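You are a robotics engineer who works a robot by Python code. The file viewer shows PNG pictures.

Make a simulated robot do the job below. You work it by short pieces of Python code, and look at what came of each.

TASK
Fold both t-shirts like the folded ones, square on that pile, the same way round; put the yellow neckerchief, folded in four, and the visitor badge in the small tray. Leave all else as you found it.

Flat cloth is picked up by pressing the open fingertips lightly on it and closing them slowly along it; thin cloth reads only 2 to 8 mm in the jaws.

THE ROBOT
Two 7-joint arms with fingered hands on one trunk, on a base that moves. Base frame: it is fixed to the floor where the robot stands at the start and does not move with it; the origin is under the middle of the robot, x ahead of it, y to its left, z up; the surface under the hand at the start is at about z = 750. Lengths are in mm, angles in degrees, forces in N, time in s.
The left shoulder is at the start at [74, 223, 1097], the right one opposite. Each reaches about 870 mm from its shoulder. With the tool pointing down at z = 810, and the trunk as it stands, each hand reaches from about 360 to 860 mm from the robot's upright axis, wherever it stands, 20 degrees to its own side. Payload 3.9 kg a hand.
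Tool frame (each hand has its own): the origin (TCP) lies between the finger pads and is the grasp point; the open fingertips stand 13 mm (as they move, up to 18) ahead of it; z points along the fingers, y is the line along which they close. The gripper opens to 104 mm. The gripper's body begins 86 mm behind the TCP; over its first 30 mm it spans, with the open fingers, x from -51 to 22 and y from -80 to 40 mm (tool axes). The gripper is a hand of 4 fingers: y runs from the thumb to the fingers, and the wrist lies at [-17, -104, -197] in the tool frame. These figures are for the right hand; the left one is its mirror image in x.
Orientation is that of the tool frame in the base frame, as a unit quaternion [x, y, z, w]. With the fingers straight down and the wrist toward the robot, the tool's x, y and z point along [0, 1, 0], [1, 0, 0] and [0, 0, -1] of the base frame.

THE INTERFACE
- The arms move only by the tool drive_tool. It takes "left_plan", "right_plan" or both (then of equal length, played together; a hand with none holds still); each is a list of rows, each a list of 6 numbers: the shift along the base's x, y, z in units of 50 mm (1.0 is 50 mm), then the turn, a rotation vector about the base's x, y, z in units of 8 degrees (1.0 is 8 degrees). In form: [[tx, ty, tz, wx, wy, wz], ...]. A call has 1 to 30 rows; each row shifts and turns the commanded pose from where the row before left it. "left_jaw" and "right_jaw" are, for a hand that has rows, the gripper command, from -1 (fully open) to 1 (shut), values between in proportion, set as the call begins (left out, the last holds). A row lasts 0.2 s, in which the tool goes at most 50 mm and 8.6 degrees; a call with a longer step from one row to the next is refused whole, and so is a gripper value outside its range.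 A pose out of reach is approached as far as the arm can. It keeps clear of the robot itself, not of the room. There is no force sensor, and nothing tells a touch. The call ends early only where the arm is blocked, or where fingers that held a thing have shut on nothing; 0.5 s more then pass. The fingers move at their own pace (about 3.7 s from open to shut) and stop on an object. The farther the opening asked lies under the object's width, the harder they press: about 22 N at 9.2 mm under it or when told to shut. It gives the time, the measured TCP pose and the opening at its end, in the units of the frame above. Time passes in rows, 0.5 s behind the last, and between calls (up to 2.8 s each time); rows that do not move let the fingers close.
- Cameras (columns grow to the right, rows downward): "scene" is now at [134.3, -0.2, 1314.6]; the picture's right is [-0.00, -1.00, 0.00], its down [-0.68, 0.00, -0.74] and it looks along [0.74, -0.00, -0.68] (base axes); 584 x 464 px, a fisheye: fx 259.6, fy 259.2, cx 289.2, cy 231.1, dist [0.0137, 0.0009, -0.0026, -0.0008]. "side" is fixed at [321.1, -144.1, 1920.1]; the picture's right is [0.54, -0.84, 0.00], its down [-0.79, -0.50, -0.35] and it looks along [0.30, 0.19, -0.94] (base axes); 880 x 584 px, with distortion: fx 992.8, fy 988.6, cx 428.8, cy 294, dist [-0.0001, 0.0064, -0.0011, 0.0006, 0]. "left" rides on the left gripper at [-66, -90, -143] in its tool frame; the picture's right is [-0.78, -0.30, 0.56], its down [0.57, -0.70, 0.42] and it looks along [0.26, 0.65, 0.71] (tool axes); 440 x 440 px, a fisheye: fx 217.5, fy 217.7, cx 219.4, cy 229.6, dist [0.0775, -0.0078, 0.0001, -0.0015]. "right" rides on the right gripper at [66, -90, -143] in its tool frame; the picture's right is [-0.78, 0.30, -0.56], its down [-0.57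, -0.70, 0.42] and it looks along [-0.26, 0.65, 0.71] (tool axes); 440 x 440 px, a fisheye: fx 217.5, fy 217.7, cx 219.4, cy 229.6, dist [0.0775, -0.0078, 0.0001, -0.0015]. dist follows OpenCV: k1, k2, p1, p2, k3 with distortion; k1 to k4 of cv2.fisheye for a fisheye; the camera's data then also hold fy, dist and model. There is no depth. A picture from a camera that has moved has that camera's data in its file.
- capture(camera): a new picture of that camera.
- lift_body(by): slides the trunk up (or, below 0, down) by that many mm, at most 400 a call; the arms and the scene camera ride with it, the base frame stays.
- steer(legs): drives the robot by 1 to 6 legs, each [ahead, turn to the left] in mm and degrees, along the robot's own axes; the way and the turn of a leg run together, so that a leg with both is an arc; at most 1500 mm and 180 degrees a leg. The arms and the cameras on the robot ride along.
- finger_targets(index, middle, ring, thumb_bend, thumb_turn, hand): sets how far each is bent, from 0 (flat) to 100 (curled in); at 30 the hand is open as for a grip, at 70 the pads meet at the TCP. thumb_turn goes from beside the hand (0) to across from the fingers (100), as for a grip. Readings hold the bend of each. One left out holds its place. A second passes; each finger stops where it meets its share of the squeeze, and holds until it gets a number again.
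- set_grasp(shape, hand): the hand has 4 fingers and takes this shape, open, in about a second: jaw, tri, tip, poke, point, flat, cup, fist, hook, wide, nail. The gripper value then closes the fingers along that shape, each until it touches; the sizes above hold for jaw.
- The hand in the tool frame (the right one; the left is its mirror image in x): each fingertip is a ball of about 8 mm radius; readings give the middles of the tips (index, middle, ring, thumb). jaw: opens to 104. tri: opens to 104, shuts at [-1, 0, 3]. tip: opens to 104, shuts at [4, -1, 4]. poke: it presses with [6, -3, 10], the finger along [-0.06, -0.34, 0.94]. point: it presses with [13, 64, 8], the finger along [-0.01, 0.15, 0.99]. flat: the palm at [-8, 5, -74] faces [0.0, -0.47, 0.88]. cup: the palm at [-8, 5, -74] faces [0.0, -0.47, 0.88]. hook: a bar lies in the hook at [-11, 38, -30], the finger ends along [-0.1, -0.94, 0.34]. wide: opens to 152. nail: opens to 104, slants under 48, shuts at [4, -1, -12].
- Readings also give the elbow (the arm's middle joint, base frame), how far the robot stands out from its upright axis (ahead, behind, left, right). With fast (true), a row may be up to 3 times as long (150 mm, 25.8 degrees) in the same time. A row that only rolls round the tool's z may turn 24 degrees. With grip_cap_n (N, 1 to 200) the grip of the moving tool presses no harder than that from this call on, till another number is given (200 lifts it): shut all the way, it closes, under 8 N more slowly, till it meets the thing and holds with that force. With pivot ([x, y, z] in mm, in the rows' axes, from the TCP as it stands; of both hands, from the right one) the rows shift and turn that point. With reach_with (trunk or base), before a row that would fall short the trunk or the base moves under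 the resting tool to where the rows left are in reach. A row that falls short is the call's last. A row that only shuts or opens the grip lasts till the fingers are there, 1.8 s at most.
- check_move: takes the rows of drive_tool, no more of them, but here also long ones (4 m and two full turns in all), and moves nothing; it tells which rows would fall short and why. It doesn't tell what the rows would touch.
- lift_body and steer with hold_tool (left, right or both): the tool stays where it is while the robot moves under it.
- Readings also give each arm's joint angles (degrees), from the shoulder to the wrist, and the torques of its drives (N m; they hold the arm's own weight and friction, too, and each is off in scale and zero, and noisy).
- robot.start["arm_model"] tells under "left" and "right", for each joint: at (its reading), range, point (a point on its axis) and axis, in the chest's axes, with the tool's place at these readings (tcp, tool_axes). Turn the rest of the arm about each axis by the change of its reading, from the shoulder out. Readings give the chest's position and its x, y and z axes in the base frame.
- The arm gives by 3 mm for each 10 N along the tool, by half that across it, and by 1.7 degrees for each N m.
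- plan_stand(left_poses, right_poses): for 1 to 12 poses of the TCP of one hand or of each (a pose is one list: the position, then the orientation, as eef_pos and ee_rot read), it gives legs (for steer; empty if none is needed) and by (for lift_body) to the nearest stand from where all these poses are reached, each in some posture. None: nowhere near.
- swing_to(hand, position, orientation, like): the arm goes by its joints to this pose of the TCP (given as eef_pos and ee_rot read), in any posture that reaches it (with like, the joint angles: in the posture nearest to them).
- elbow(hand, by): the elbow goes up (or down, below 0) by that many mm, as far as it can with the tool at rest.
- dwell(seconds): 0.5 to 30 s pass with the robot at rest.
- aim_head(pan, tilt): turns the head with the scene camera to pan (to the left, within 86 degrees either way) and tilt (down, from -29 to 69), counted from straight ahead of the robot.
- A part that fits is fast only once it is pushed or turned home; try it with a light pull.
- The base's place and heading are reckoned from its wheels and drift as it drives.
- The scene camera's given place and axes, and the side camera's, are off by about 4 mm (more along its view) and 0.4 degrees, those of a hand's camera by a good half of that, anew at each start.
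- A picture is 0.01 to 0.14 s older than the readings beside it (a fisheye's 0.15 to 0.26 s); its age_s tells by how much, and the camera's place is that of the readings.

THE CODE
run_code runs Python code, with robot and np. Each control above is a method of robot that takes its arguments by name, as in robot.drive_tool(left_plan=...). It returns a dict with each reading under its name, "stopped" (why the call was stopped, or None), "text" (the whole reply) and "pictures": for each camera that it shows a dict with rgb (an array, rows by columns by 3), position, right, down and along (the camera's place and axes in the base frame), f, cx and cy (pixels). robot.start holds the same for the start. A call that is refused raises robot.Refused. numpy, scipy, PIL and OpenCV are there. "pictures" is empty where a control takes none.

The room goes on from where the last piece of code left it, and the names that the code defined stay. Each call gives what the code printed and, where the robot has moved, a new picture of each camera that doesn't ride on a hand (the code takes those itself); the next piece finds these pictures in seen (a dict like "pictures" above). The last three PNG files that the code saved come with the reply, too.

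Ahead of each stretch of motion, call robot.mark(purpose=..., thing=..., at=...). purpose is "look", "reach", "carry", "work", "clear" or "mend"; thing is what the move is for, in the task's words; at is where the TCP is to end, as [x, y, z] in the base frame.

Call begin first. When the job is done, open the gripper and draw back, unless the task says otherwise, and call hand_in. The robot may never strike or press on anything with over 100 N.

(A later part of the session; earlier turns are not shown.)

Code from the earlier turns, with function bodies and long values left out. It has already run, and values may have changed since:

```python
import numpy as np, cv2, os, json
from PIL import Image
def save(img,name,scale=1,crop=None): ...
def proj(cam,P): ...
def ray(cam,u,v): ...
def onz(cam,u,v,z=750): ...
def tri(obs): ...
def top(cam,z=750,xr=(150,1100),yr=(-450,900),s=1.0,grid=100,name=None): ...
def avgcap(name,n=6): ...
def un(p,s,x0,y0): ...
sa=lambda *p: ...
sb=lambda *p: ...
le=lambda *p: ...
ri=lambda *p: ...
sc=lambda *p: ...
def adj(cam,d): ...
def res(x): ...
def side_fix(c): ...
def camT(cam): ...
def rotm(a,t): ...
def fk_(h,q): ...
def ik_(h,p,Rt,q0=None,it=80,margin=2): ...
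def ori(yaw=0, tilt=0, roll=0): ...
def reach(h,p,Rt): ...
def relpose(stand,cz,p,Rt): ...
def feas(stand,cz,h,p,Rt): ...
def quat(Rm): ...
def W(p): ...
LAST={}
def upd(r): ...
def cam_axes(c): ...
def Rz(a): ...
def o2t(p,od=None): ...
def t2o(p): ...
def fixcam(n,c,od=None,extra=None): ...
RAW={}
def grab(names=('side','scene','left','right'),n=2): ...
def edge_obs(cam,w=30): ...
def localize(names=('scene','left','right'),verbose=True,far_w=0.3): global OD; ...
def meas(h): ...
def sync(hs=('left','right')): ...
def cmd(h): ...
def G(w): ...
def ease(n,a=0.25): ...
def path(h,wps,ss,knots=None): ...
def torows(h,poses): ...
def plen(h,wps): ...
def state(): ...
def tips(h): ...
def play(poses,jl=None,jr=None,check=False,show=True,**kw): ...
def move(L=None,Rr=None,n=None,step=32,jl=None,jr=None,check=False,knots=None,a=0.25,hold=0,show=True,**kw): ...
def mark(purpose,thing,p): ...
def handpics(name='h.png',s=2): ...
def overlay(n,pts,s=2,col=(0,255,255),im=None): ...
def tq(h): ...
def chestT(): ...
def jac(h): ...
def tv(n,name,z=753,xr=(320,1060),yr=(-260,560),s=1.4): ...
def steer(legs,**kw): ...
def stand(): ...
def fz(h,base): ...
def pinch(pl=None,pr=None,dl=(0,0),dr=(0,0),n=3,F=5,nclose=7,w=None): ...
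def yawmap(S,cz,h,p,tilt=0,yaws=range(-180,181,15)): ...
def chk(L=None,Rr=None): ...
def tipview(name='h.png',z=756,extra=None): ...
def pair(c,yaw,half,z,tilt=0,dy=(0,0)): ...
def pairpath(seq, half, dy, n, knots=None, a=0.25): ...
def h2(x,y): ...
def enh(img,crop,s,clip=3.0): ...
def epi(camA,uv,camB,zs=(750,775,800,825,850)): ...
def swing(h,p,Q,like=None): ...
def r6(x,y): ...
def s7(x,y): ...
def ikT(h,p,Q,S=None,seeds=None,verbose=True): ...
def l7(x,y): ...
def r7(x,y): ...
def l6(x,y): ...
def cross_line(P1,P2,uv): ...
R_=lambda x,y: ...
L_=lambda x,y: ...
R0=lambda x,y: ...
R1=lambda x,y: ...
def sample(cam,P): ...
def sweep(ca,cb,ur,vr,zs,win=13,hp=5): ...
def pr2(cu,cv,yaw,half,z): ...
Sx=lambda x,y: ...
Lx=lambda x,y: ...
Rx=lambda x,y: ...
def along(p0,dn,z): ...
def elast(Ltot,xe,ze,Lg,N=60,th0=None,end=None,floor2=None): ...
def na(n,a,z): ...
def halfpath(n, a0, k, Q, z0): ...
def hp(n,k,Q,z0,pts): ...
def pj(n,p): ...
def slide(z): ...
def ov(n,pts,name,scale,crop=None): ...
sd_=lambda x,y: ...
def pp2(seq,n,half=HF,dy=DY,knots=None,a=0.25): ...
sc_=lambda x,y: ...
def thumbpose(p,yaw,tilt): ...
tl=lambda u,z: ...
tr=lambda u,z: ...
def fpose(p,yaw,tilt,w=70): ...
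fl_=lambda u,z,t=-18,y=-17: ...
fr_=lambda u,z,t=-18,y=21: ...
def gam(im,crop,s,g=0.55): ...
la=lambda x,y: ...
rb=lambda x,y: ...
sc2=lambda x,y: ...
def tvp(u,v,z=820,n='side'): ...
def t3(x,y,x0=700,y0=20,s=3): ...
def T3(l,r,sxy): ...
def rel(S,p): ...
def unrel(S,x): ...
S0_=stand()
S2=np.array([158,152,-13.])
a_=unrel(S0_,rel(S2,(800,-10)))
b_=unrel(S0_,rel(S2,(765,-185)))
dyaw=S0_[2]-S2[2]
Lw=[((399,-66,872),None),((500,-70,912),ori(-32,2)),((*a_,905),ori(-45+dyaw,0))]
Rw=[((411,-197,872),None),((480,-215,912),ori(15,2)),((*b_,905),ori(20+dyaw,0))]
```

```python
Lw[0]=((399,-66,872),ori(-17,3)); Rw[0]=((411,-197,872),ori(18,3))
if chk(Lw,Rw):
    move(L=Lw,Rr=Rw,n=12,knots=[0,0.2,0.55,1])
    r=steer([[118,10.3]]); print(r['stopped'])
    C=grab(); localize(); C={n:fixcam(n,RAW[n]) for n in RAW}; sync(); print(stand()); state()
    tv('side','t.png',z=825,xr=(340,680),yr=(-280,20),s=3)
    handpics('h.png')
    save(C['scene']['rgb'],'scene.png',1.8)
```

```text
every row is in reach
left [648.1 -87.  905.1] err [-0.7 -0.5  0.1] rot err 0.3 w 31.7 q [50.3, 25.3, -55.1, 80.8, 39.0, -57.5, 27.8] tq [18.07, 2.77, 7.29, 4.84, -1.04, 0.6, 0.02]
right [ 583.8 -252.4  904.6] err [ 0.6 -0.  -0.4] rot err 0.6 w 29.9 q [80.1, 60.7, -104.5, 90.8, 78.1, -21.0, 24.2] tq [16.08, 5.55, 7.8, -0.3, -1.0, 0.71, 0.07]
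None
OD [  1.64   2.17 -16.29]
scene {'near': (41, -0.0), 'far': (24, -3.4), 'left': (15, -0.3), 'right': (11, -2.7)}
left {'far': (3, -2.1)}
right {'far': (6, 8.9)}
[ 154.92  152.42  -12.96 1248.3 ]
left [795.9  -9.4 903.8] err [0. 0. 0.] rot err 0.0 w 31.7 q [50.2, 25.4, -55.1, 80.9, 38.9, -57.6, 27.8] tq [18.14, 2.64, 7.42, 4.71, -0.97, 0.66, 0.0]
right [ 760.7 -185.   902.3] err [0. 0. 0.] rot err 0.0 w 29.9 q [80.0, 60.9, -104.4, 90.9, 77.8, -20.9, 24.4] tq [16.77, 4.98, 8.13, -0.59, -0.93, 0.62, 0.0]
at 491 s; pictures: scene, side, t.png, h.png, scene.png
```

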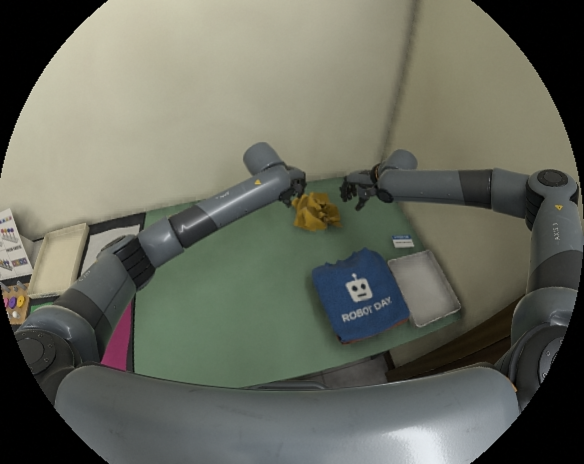

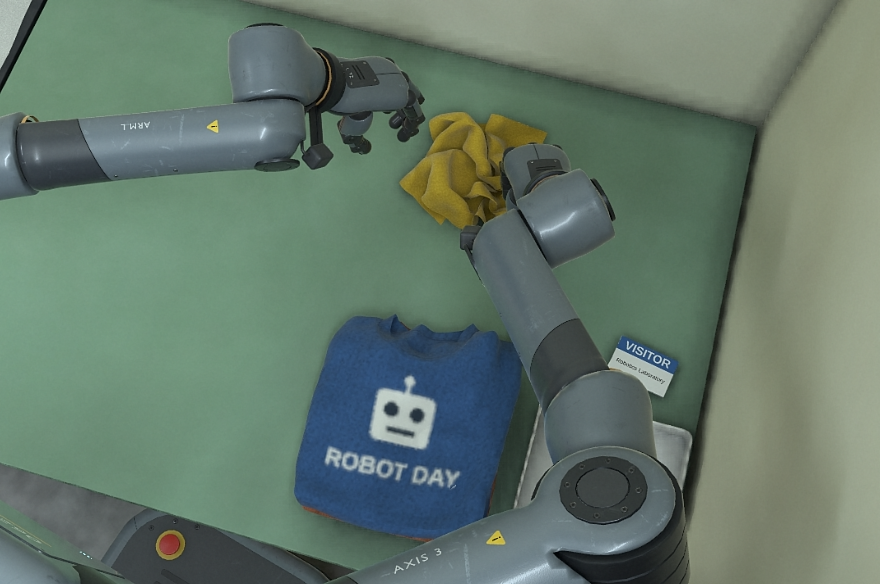

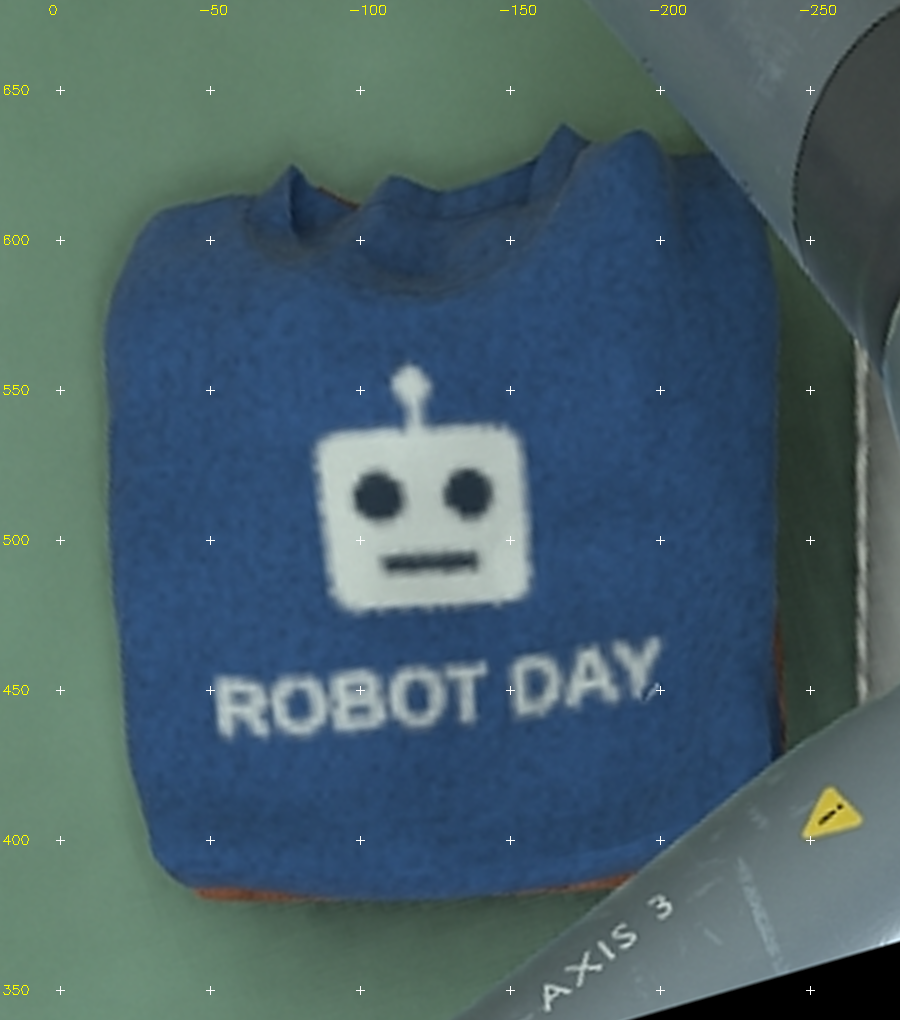

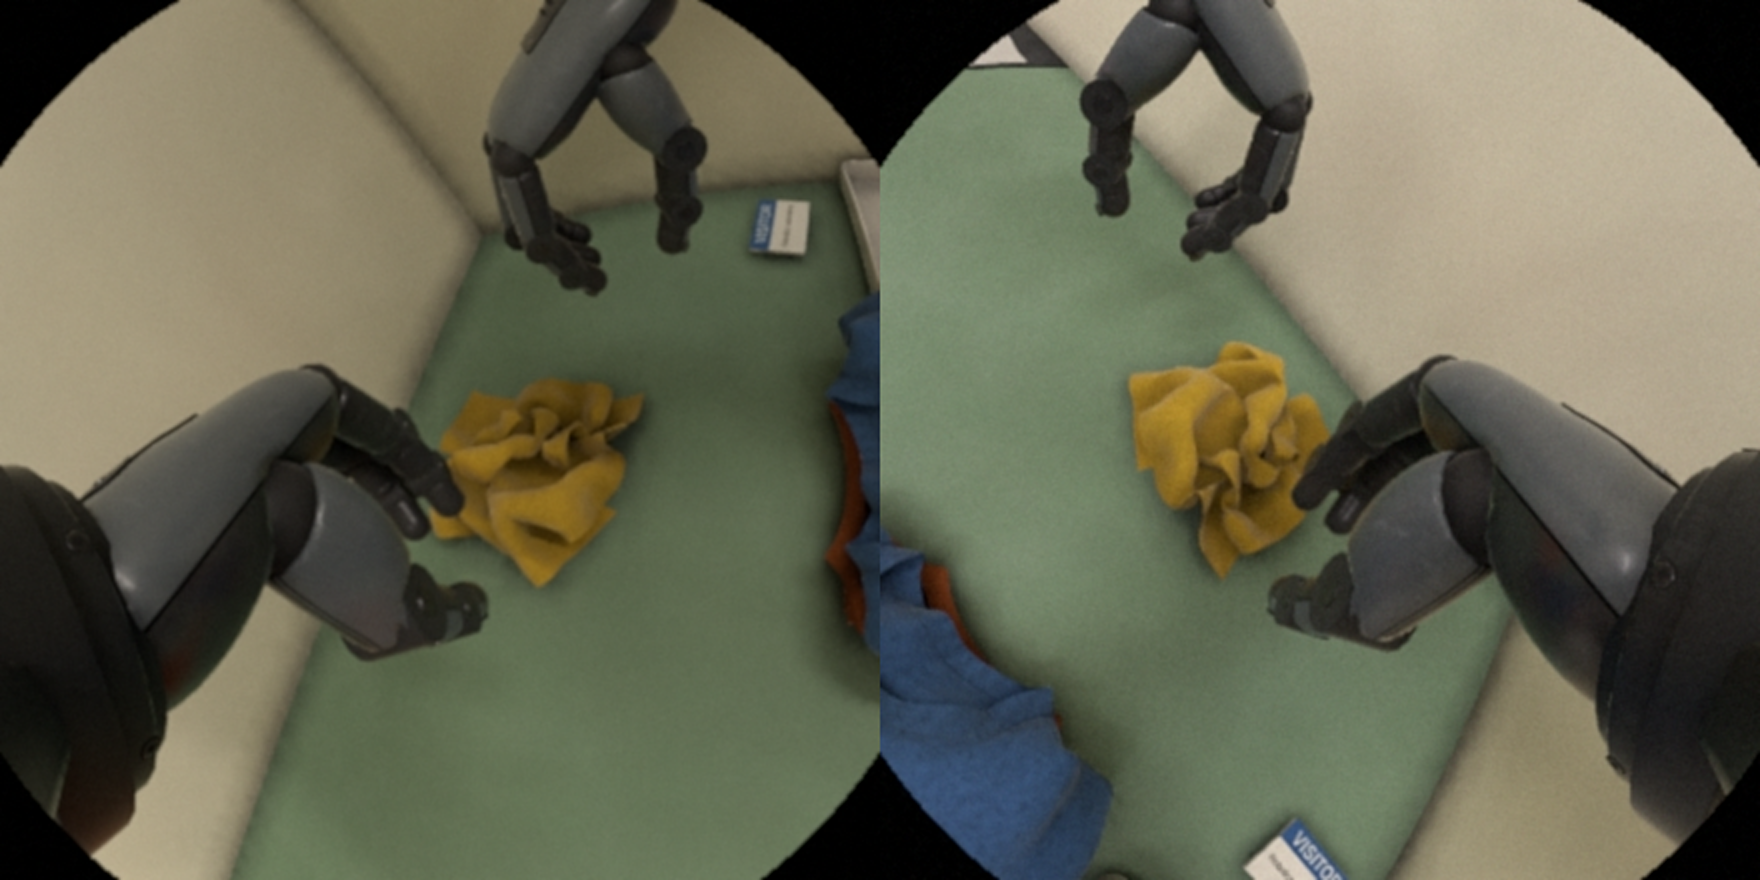

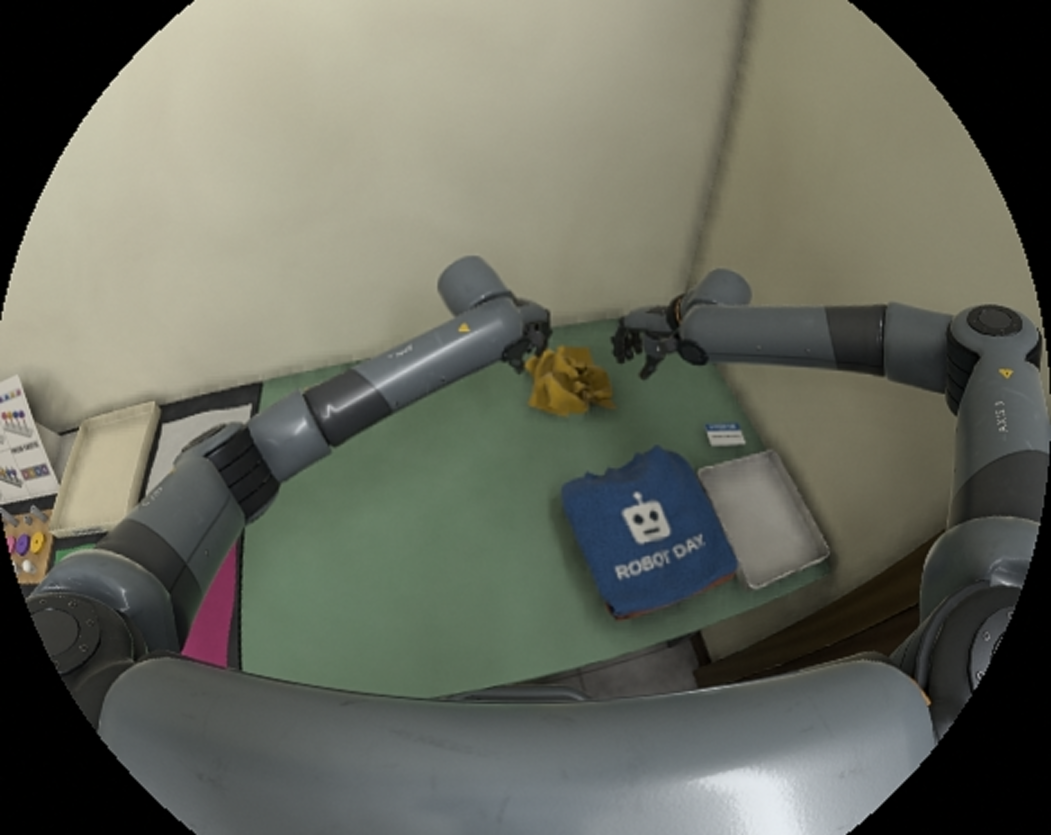

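```python
move(L=[((812,-14,822),ori(-50,0))],Rr=[((772,-184,822),ori(20,0))],n=5)
C=grab(n=6)
Image.fromarray(gam(C['left']['rgb'],(200,150,380,330),6,0.75)).save('a.png')
Image.fromarray(gam(C['right']['rgb'],(70,130,250,310),6,0.75)).save('b.png')
handpics('h.png')
```

```text
left [809.9 -13.9 823.3] err [-2.1  0.1  1.3] rot err 0.2 w 31.7 q [50.3, 18.5, -58.6, 63.1, 43.4, -44.3, 15.9] tq [18.07, 2.57, 6.3, 5.01, -1.0, 0.64, 0.07]
right [ 770.5 -182.9  823.7] err [-1.5  1.1  1.7] rot err 0.3 w 29.9 q [71.3, 50.9, -103.9, 77.9, 73.4, -15.3, 25.3] tq [16.53, 6.2, 7.22, -0.15, -1.0, 0.69, 0.13]
at 493 s; pictures: scene, side, a.png, b.png, h.png
```

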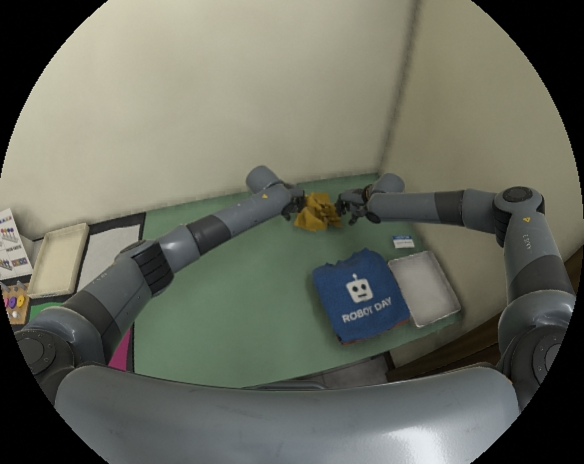

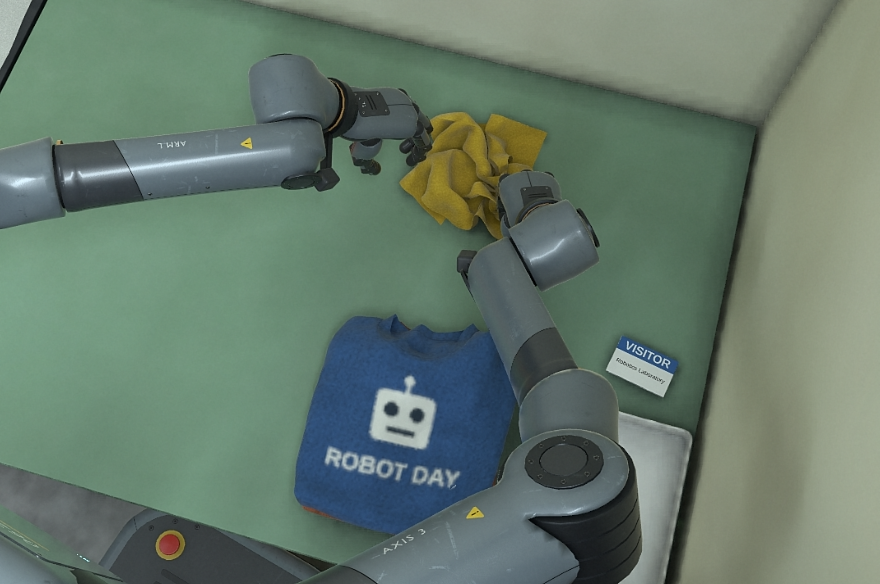

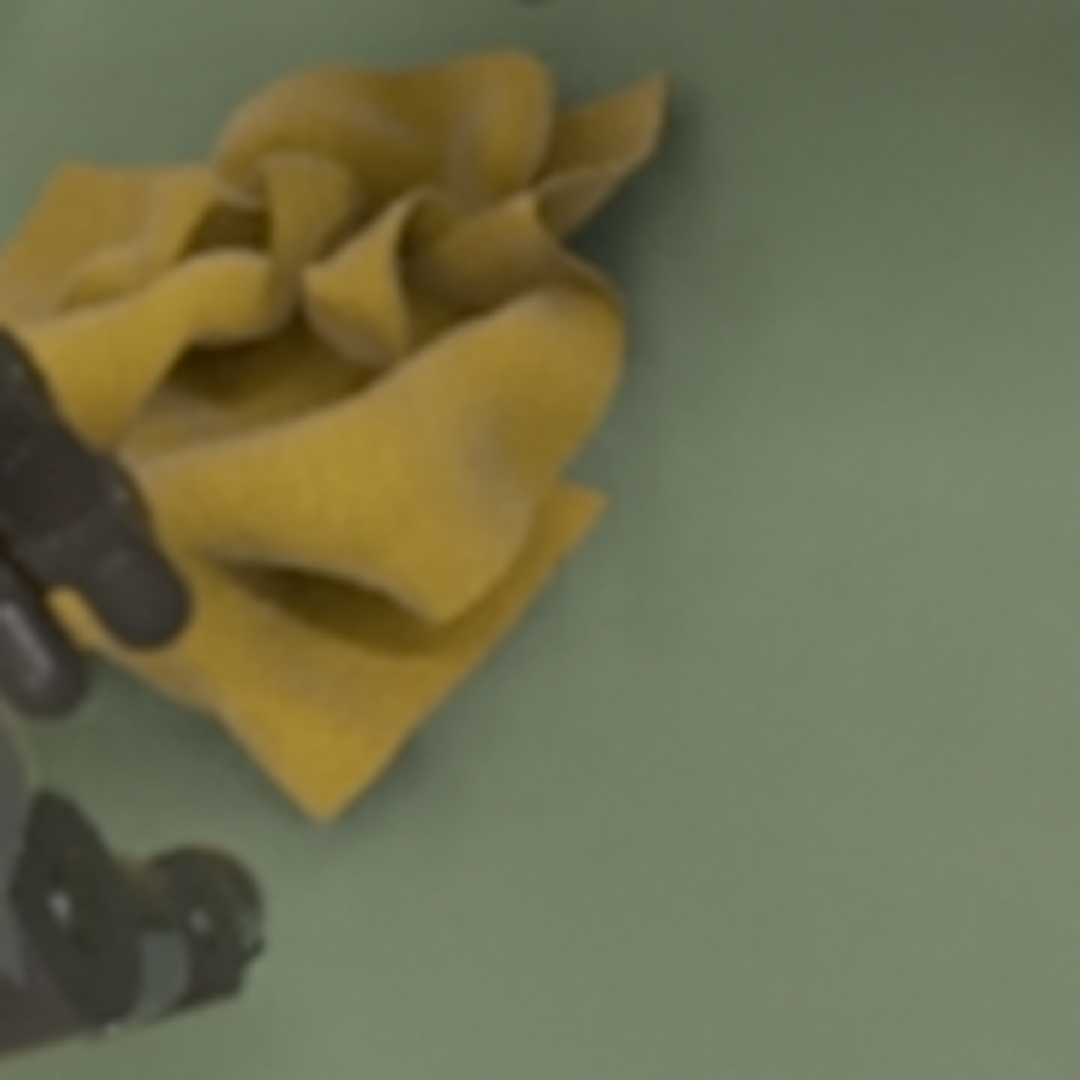

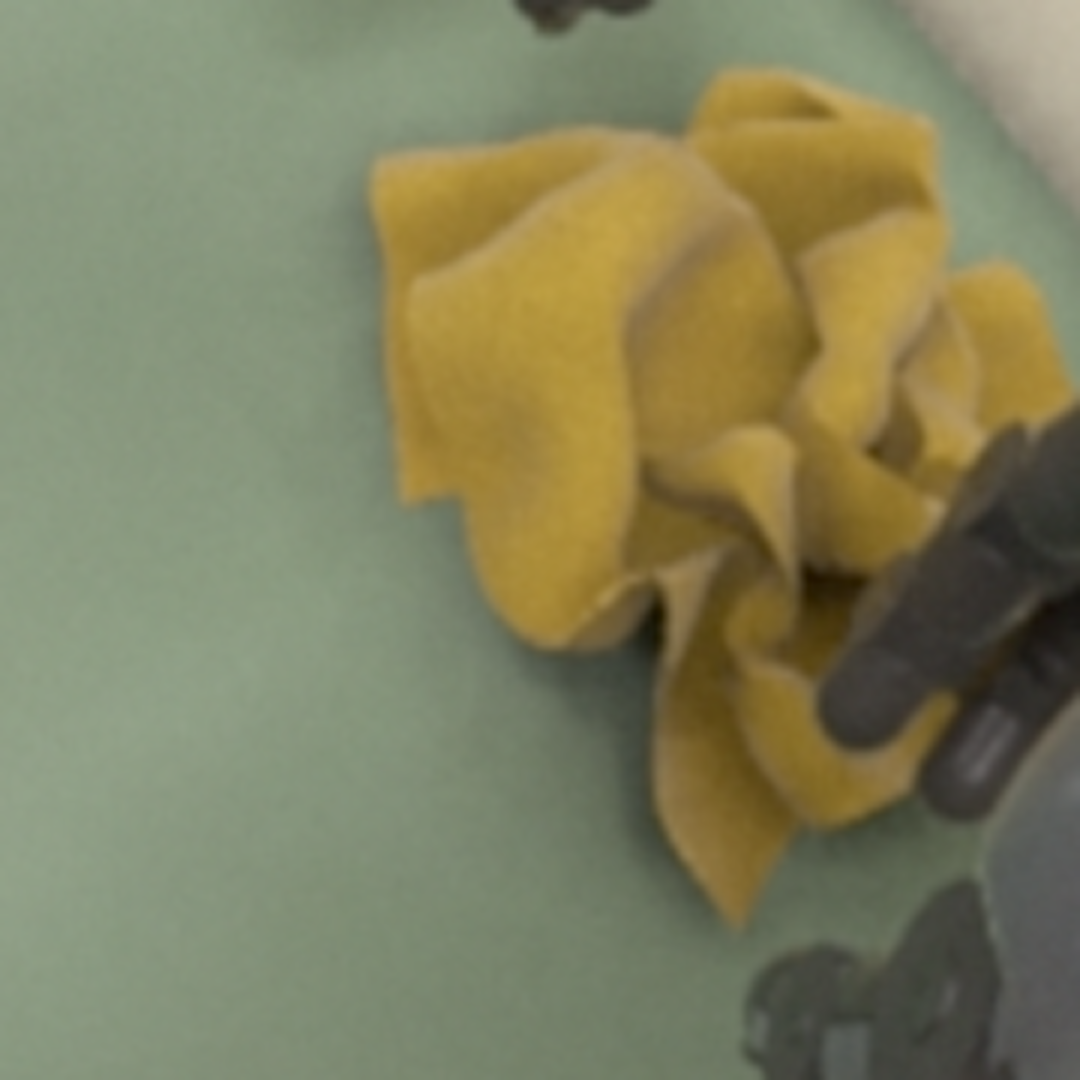

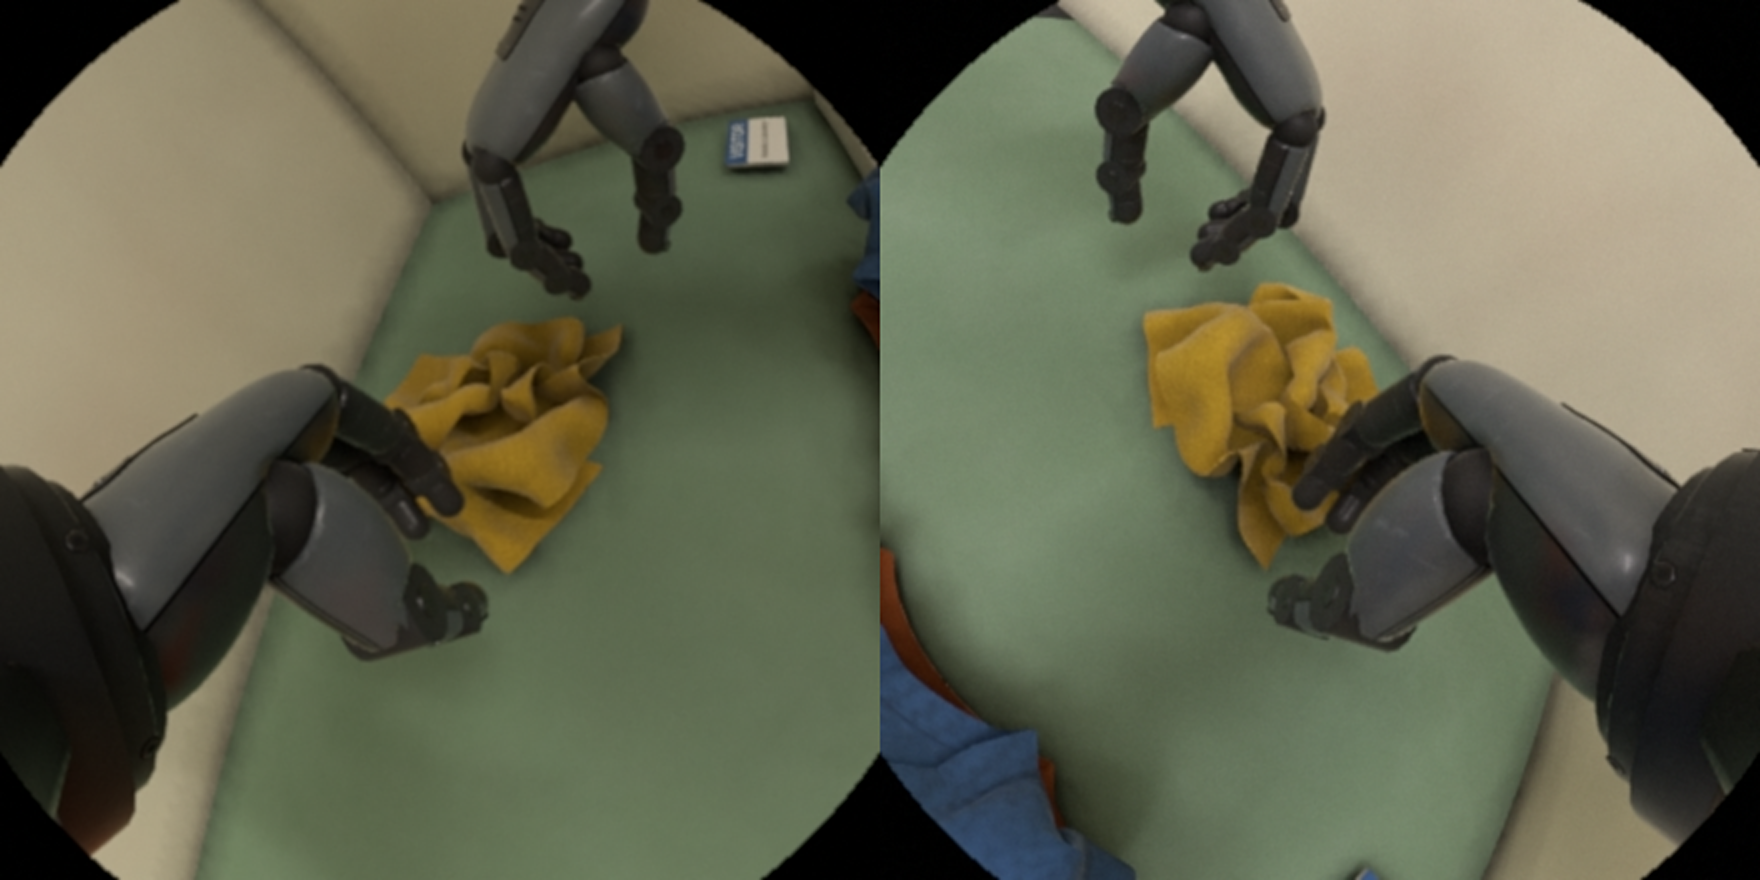

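```python
la=lambda x,y: un((x,y),6,200,150); rb=lambda x,y: un((x,y),6,70,130); sa_=lambda x,y: un((x,y),7,385,95)
def T4(nm,l,r,s):
    o=[]
    if l and s: o.append(np.round(tri([(C['left'],*la(*l)),(C['side'],*sa_(*s))])[0]))
    if r and s: o.append(np.round(tri([(C['right'],*rb(*r)),(C['side'],*sa_(*s))])[0]))
    if l and r: o.append(np.round(tri([(C['right'],*rb(*r)),(C['left'],*la(*l))])[0]))
    print(nm,o)
T4("A'",(607,495),(402,502),(390,908))
T4('A',(325,822),(373,165),(100,617))
T4('tip',(440,625),(412,287),(257,720))
T4('B',(665,73),(737,930),(915,1055))
T4('ripple',(533,195),(655,575),(640,840))
T4('bulge low',(620,320),(550,648),(590,942))
for nm,cam,uv in (("A'",'left',la(607,495)),("A'",'right',rb(402,502)),('A','left',la(325,822)),('B','right',rb(737,930)),('B2','right',rb(800,830)),('B3','right',rb(655,790))):
    print(nm,cam,[np.round(onz(C[cam],*uv,z)) for z in (751,757)])
tv('left','t1.png',z=753,xr=(750,900),yr=(-210,10),s=5)
tv('right','t2.png',z=753,xr=(750,900),yr=(-210,10),s=5)
```

```text
A' [array([780., -88., 754.]), array([781., -90., 761.]), array([782., -89., 755.])]
A [array([823., -20., 754.]), array([822., -22., 762.]), array([823., -20., 758.])]
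tip [array([803., -56., 768.]), array([805., -57., 772.]), array([803., -56., 770.])]
B [array([ 778., -188.,  755.]), array([ 772., -188.,  775.]), array([ 781., -190.,  755.])]
ripple [array([ 790., -131.,  789.]), array([ 784., -133.,  806.]), array([ 791., -132.,  791.])]
bulge low [array([ 783., -125.,  755.]), array([ 768., -131.,  795.]), array([ 786., -127.,  756.])]
A' left [array([780., -89., 751.]), array([778., -86., 757.])]
A' right [array([788., -88., 751.]), array([785., -90., 757.])]
A left [array([822., -20., 751.]), array([819., -19., 757.])]
B right [array([ 787., -192.,  751.]), array([ 784., -190.,  757.])]
B2 right [array([ 813., -186.,  751.]), array([ 809., -185.,  757.])]
B3 right [array([ 793., -161.,  751.]), array([ 789., -161.,  757.])]
at 493 s; pictures: t1.png, t2.png
```

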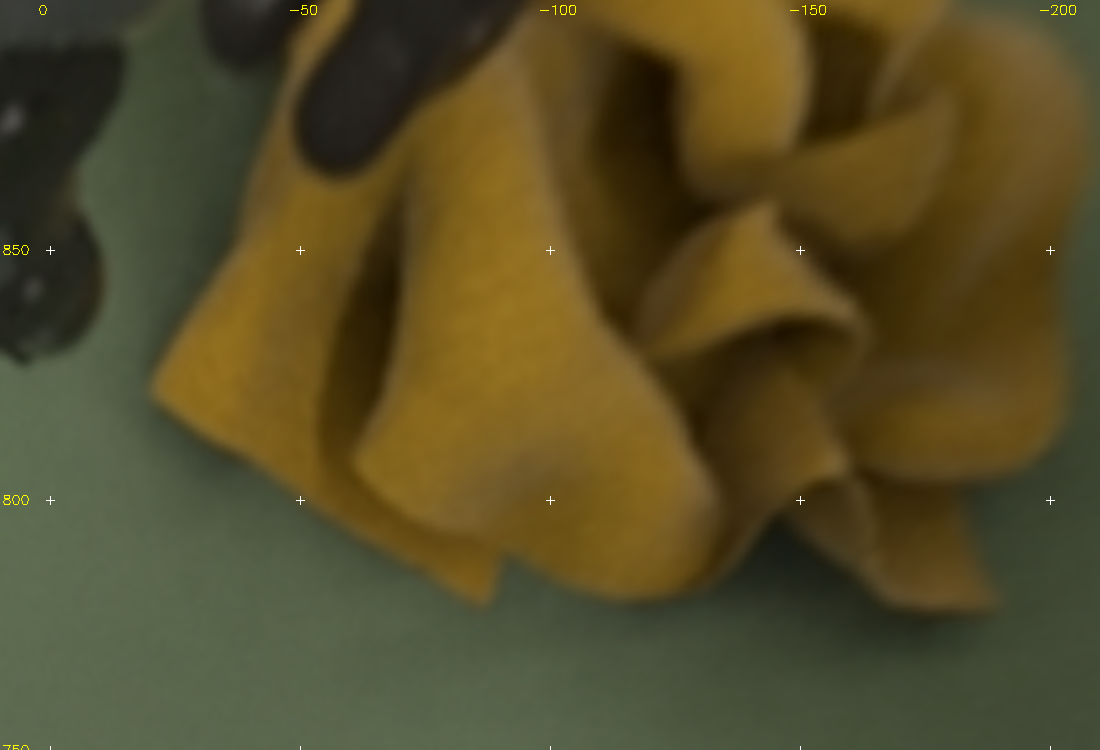

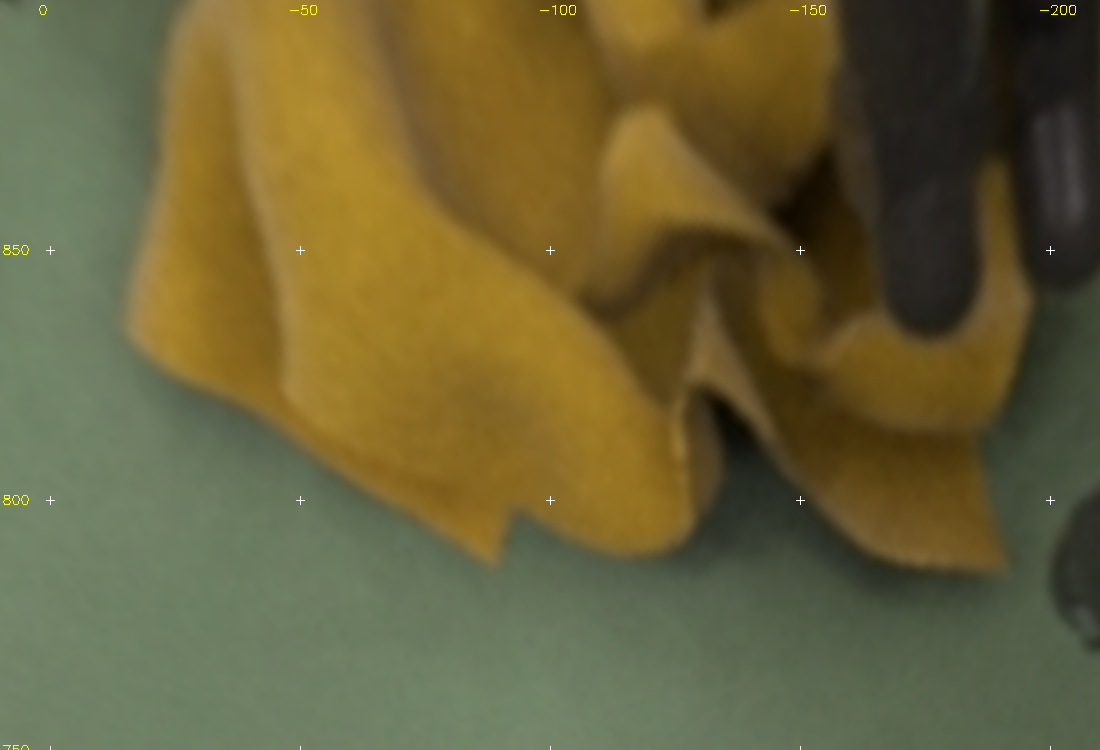

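```python
QB=ori(20,0)
move(Rr=[((778,-183,790),QB),((781,-182,770),QB),((792,-179,766),QB),((793,-179,761.5),QB)],n=9,jr=G(23),knots=[0,2,3.6,5.2,6])
C=grab()
Image.fromarray(gam(C['left']['rgb'],(220,120,360,260),7,0.75)).save('a.png')
Image.fromarray(gam(C['right']['rgb'],(130,190,270,330),7,0.75)).save('b.png'); print(tips('right'))
```

```text
left [808.9 -13.3 824.1] err [-3.1  0.7  2.1] rot err 0.2 w 31.7 q [50.3, 18.5, -58.6, 63.1, 43.4, -44.3, 15.9] tq [18.46, 1.84, 6.14, 4.49, -0.88, 0.7, 0.03]
right [ 792.6 -177.8  769. ] err [-0.4  1.2  7.5] rot err 0.5 w 23.8 q [66.9, 38.1, -102.1, 59.4, 92.6, -13.6, 4.7] tq [12.09, 4.08, 3.1, -1.04, -0.66, -0.29, -0.14]
[[ 805.78 -164.87  765.42]
 [ 815.   -181.74  765.29]
 [ 822.26 -199.2   769.55]
 [ 773.82 -184.68  765.94]]
at 495 s; pictures: scene, side, a.png, b.png
```

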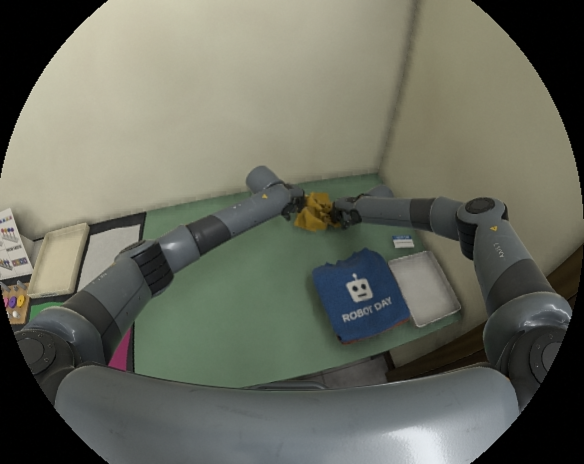

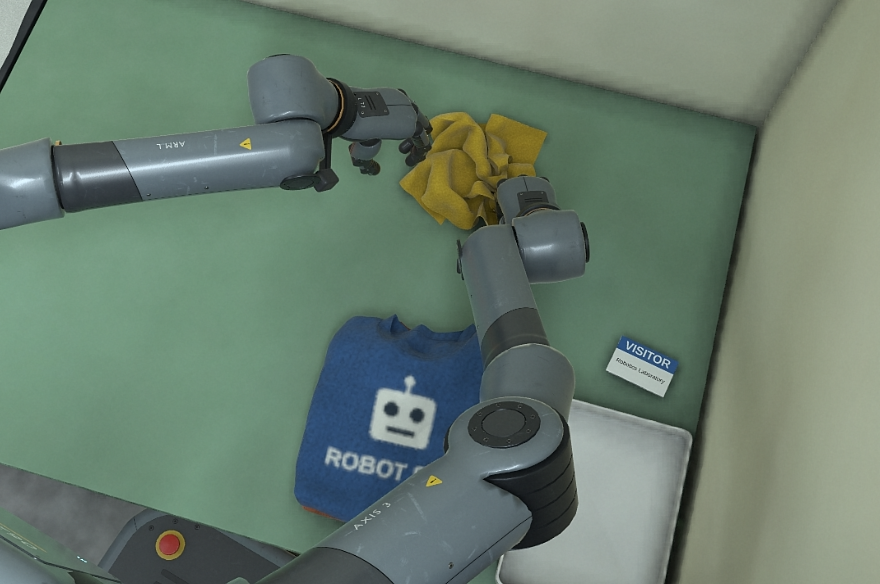

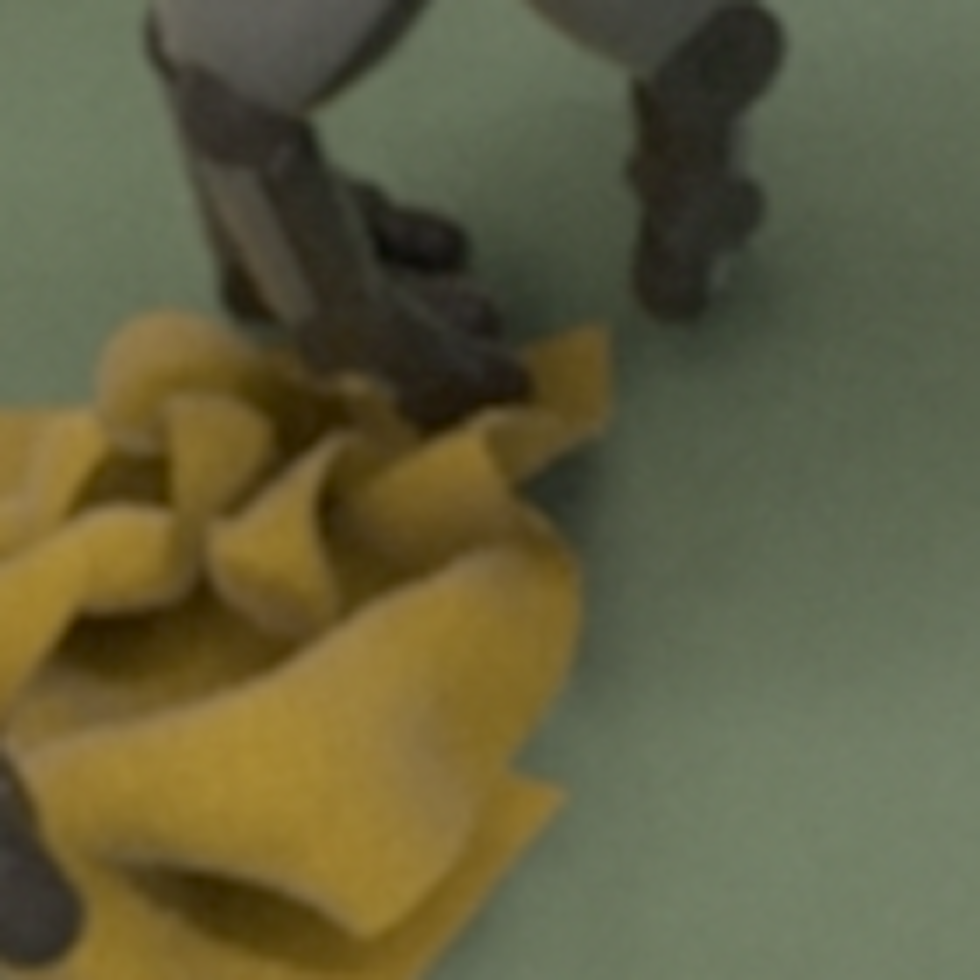

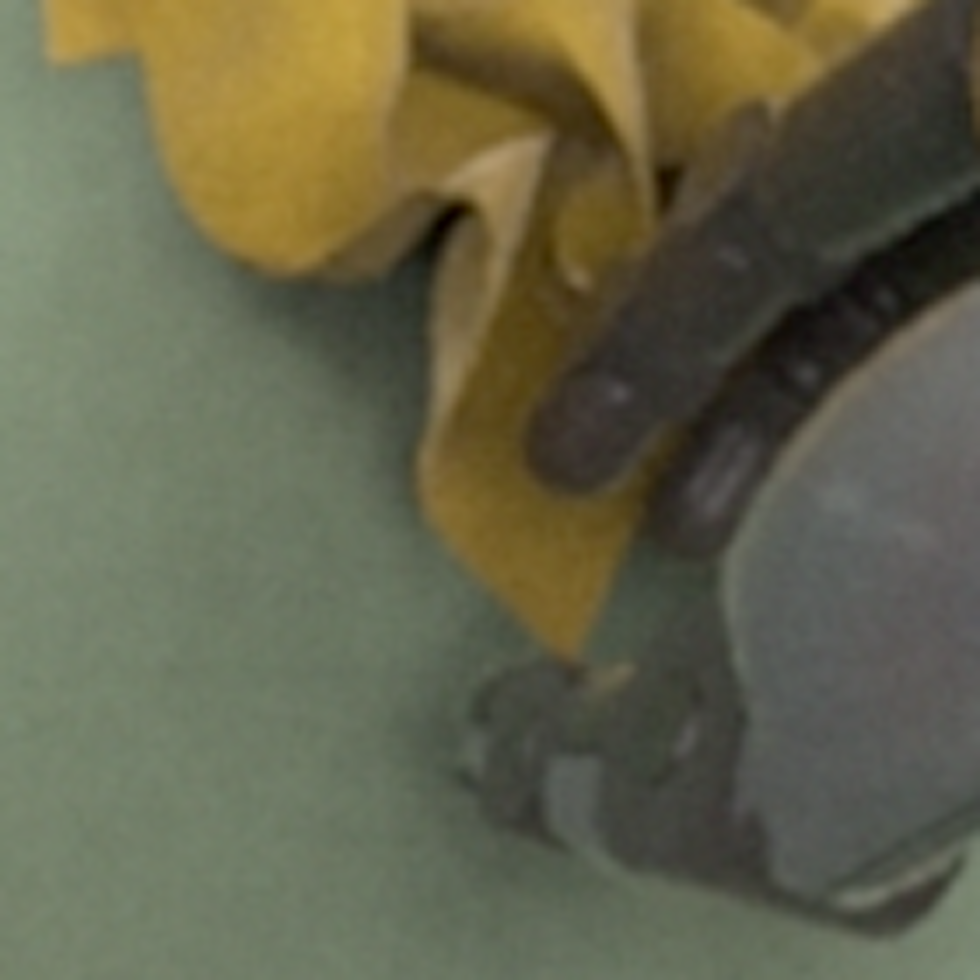

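```python
move(Rr=[((792,-179,763.5),QB)],n=1,jr=1,hold=6)
mark('work','yellow neckerchief',(850,-130,950))
move(Rr=[((792,-176,810),QB)],n=4)
C=grab()
handpics('h.png')
```

```text
left [809.1 -13.7 823.9] err [-2.9  0.3  1.9] rot err 0.2 w 31.7 q [50.3, 18.5, -58.6, 63.1, 43.4, -44.4, 15.9] tq [18.36, 2.0, 6.25, 4.78, -0.93, 0.68, 0.05]
right [ 790.7 -177.9  769.4] err [-1.3  1.1  5.9] rot err 0.2 w 0.0 q [67.3, 38.5, -102.8, 60.1, 91.7, -13.7, 6.2] tq [14.31, 4.4, 4.39, -0.95, -0.79, 0.46, -0.05]
left [809.9 -13.9 823.4] err [-2.1  0.1  1.4] rot err 0.2 w 31.7 q [50.3, 18.5, -58.6, 63.1, 43.4, -44.3, 15.9] tq [18.1, 2.07, 6.16, 4.72, -0.95, 0.7, 0.06]
right [ 790.5 -175.8  811.7] err [-1.5  0.2  1.7] rot err 0.4 w 0.0 q [73.6, 44.4, -108.0, 70.2, 84.1, -13.2, 18.8] tq [18.47, 4.96, 6.54, -0.71, -0.83, 0.57, 0.01]
at 499 s; pictures: scene, side, h.png
```

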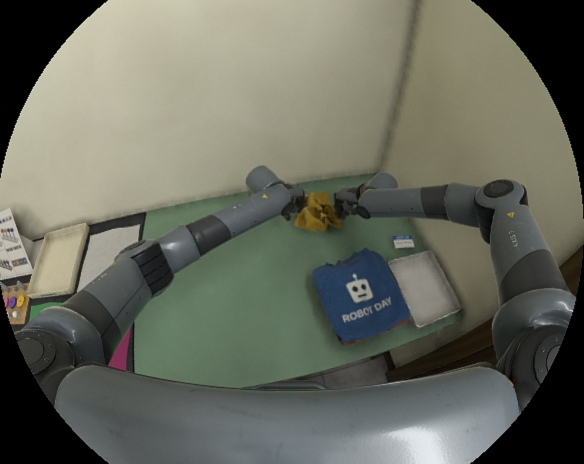

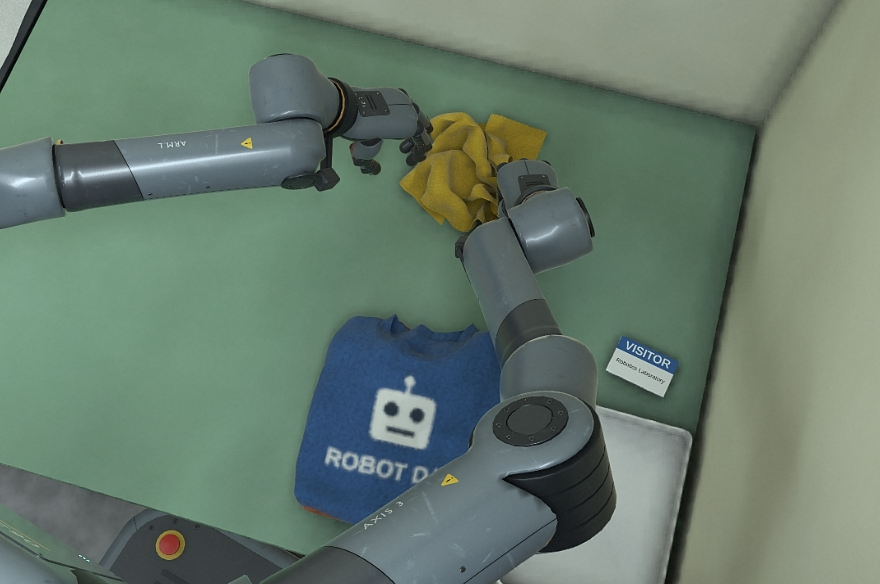

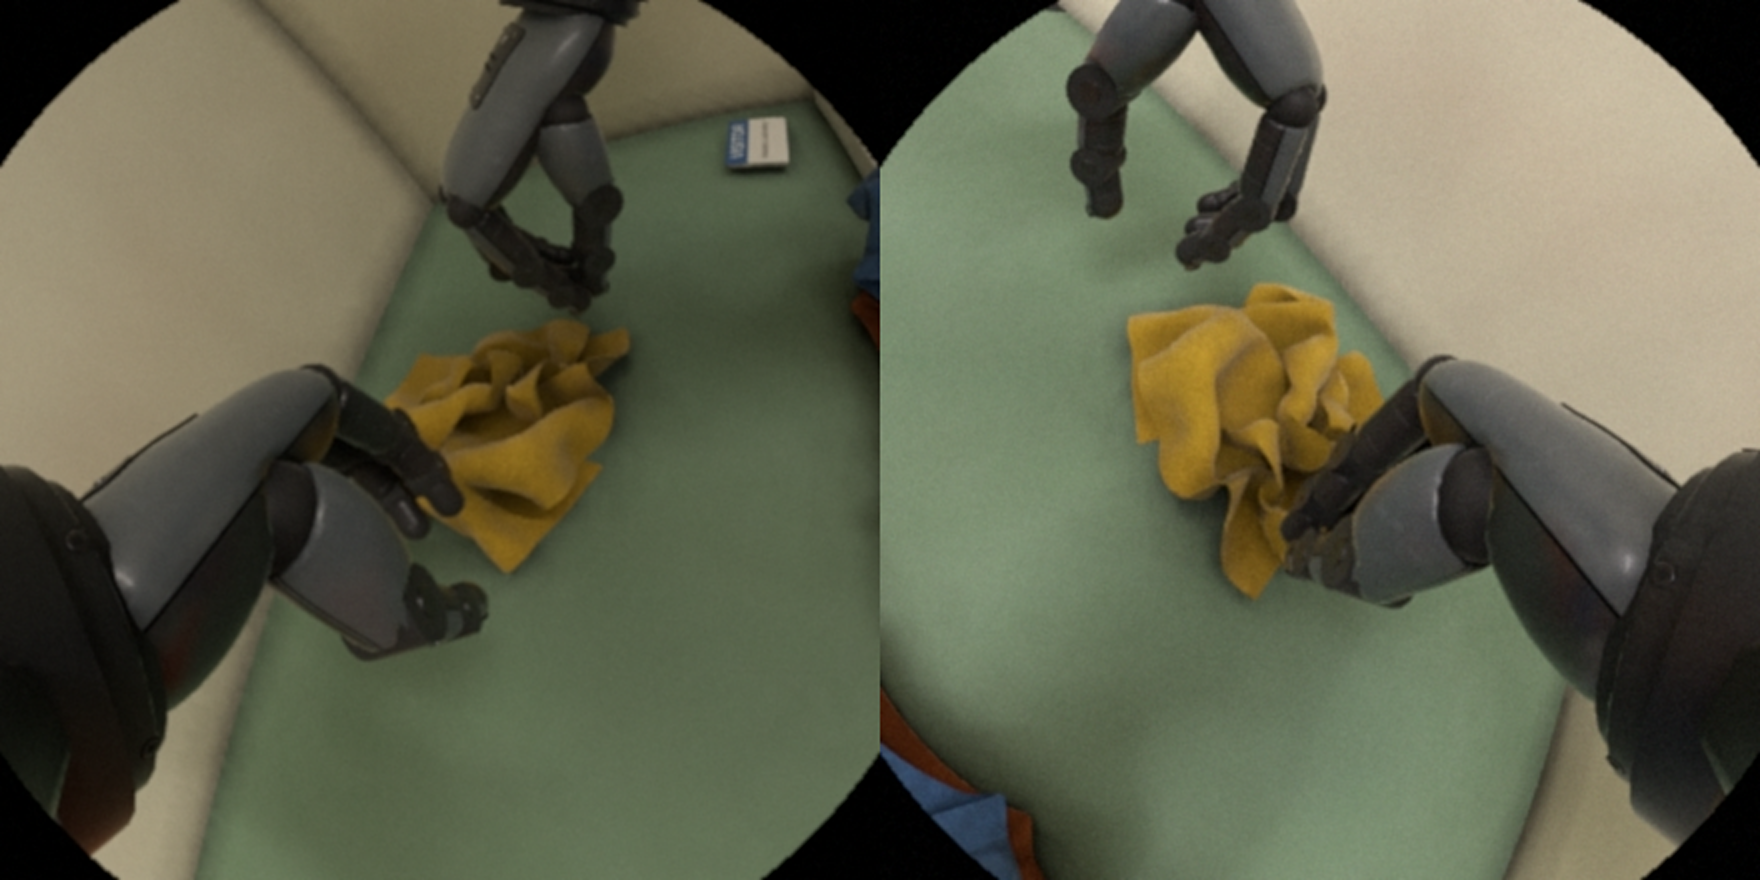

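```python
C=grab(n=5)
Image.fromarray(gam(C['left']['rgb'],(220,120,360,260),7,0.75)).save('a.png')
Image.fromarray(gam(C['right']['rgb'],(120,190,260,330),7,0.75)).save('b.png')
tv('right','t2.png',z=755,xr=(750,860),yr=(-220,-110),s=8)
print(tri([(C['left'],*h2(629,329)),(C['right'],*h2(1255,598))]))
print(tips('right'), LAST['right_bend'])
```

```text
(array([ 777.38, -186.16,  754.5 ]), array([5., 5.]))
[[ 793.6  -167.66  806.46]
 [ 798.05 -184.87  807.57]
 [ 805.27 -202.11  811.89]
 [ 786.46 -177.58  809.  ]] [69.0, 71.0, 71.0, 70.0, 100.0]
at 504 s; pictures: a.png, b.png, t2.png
```

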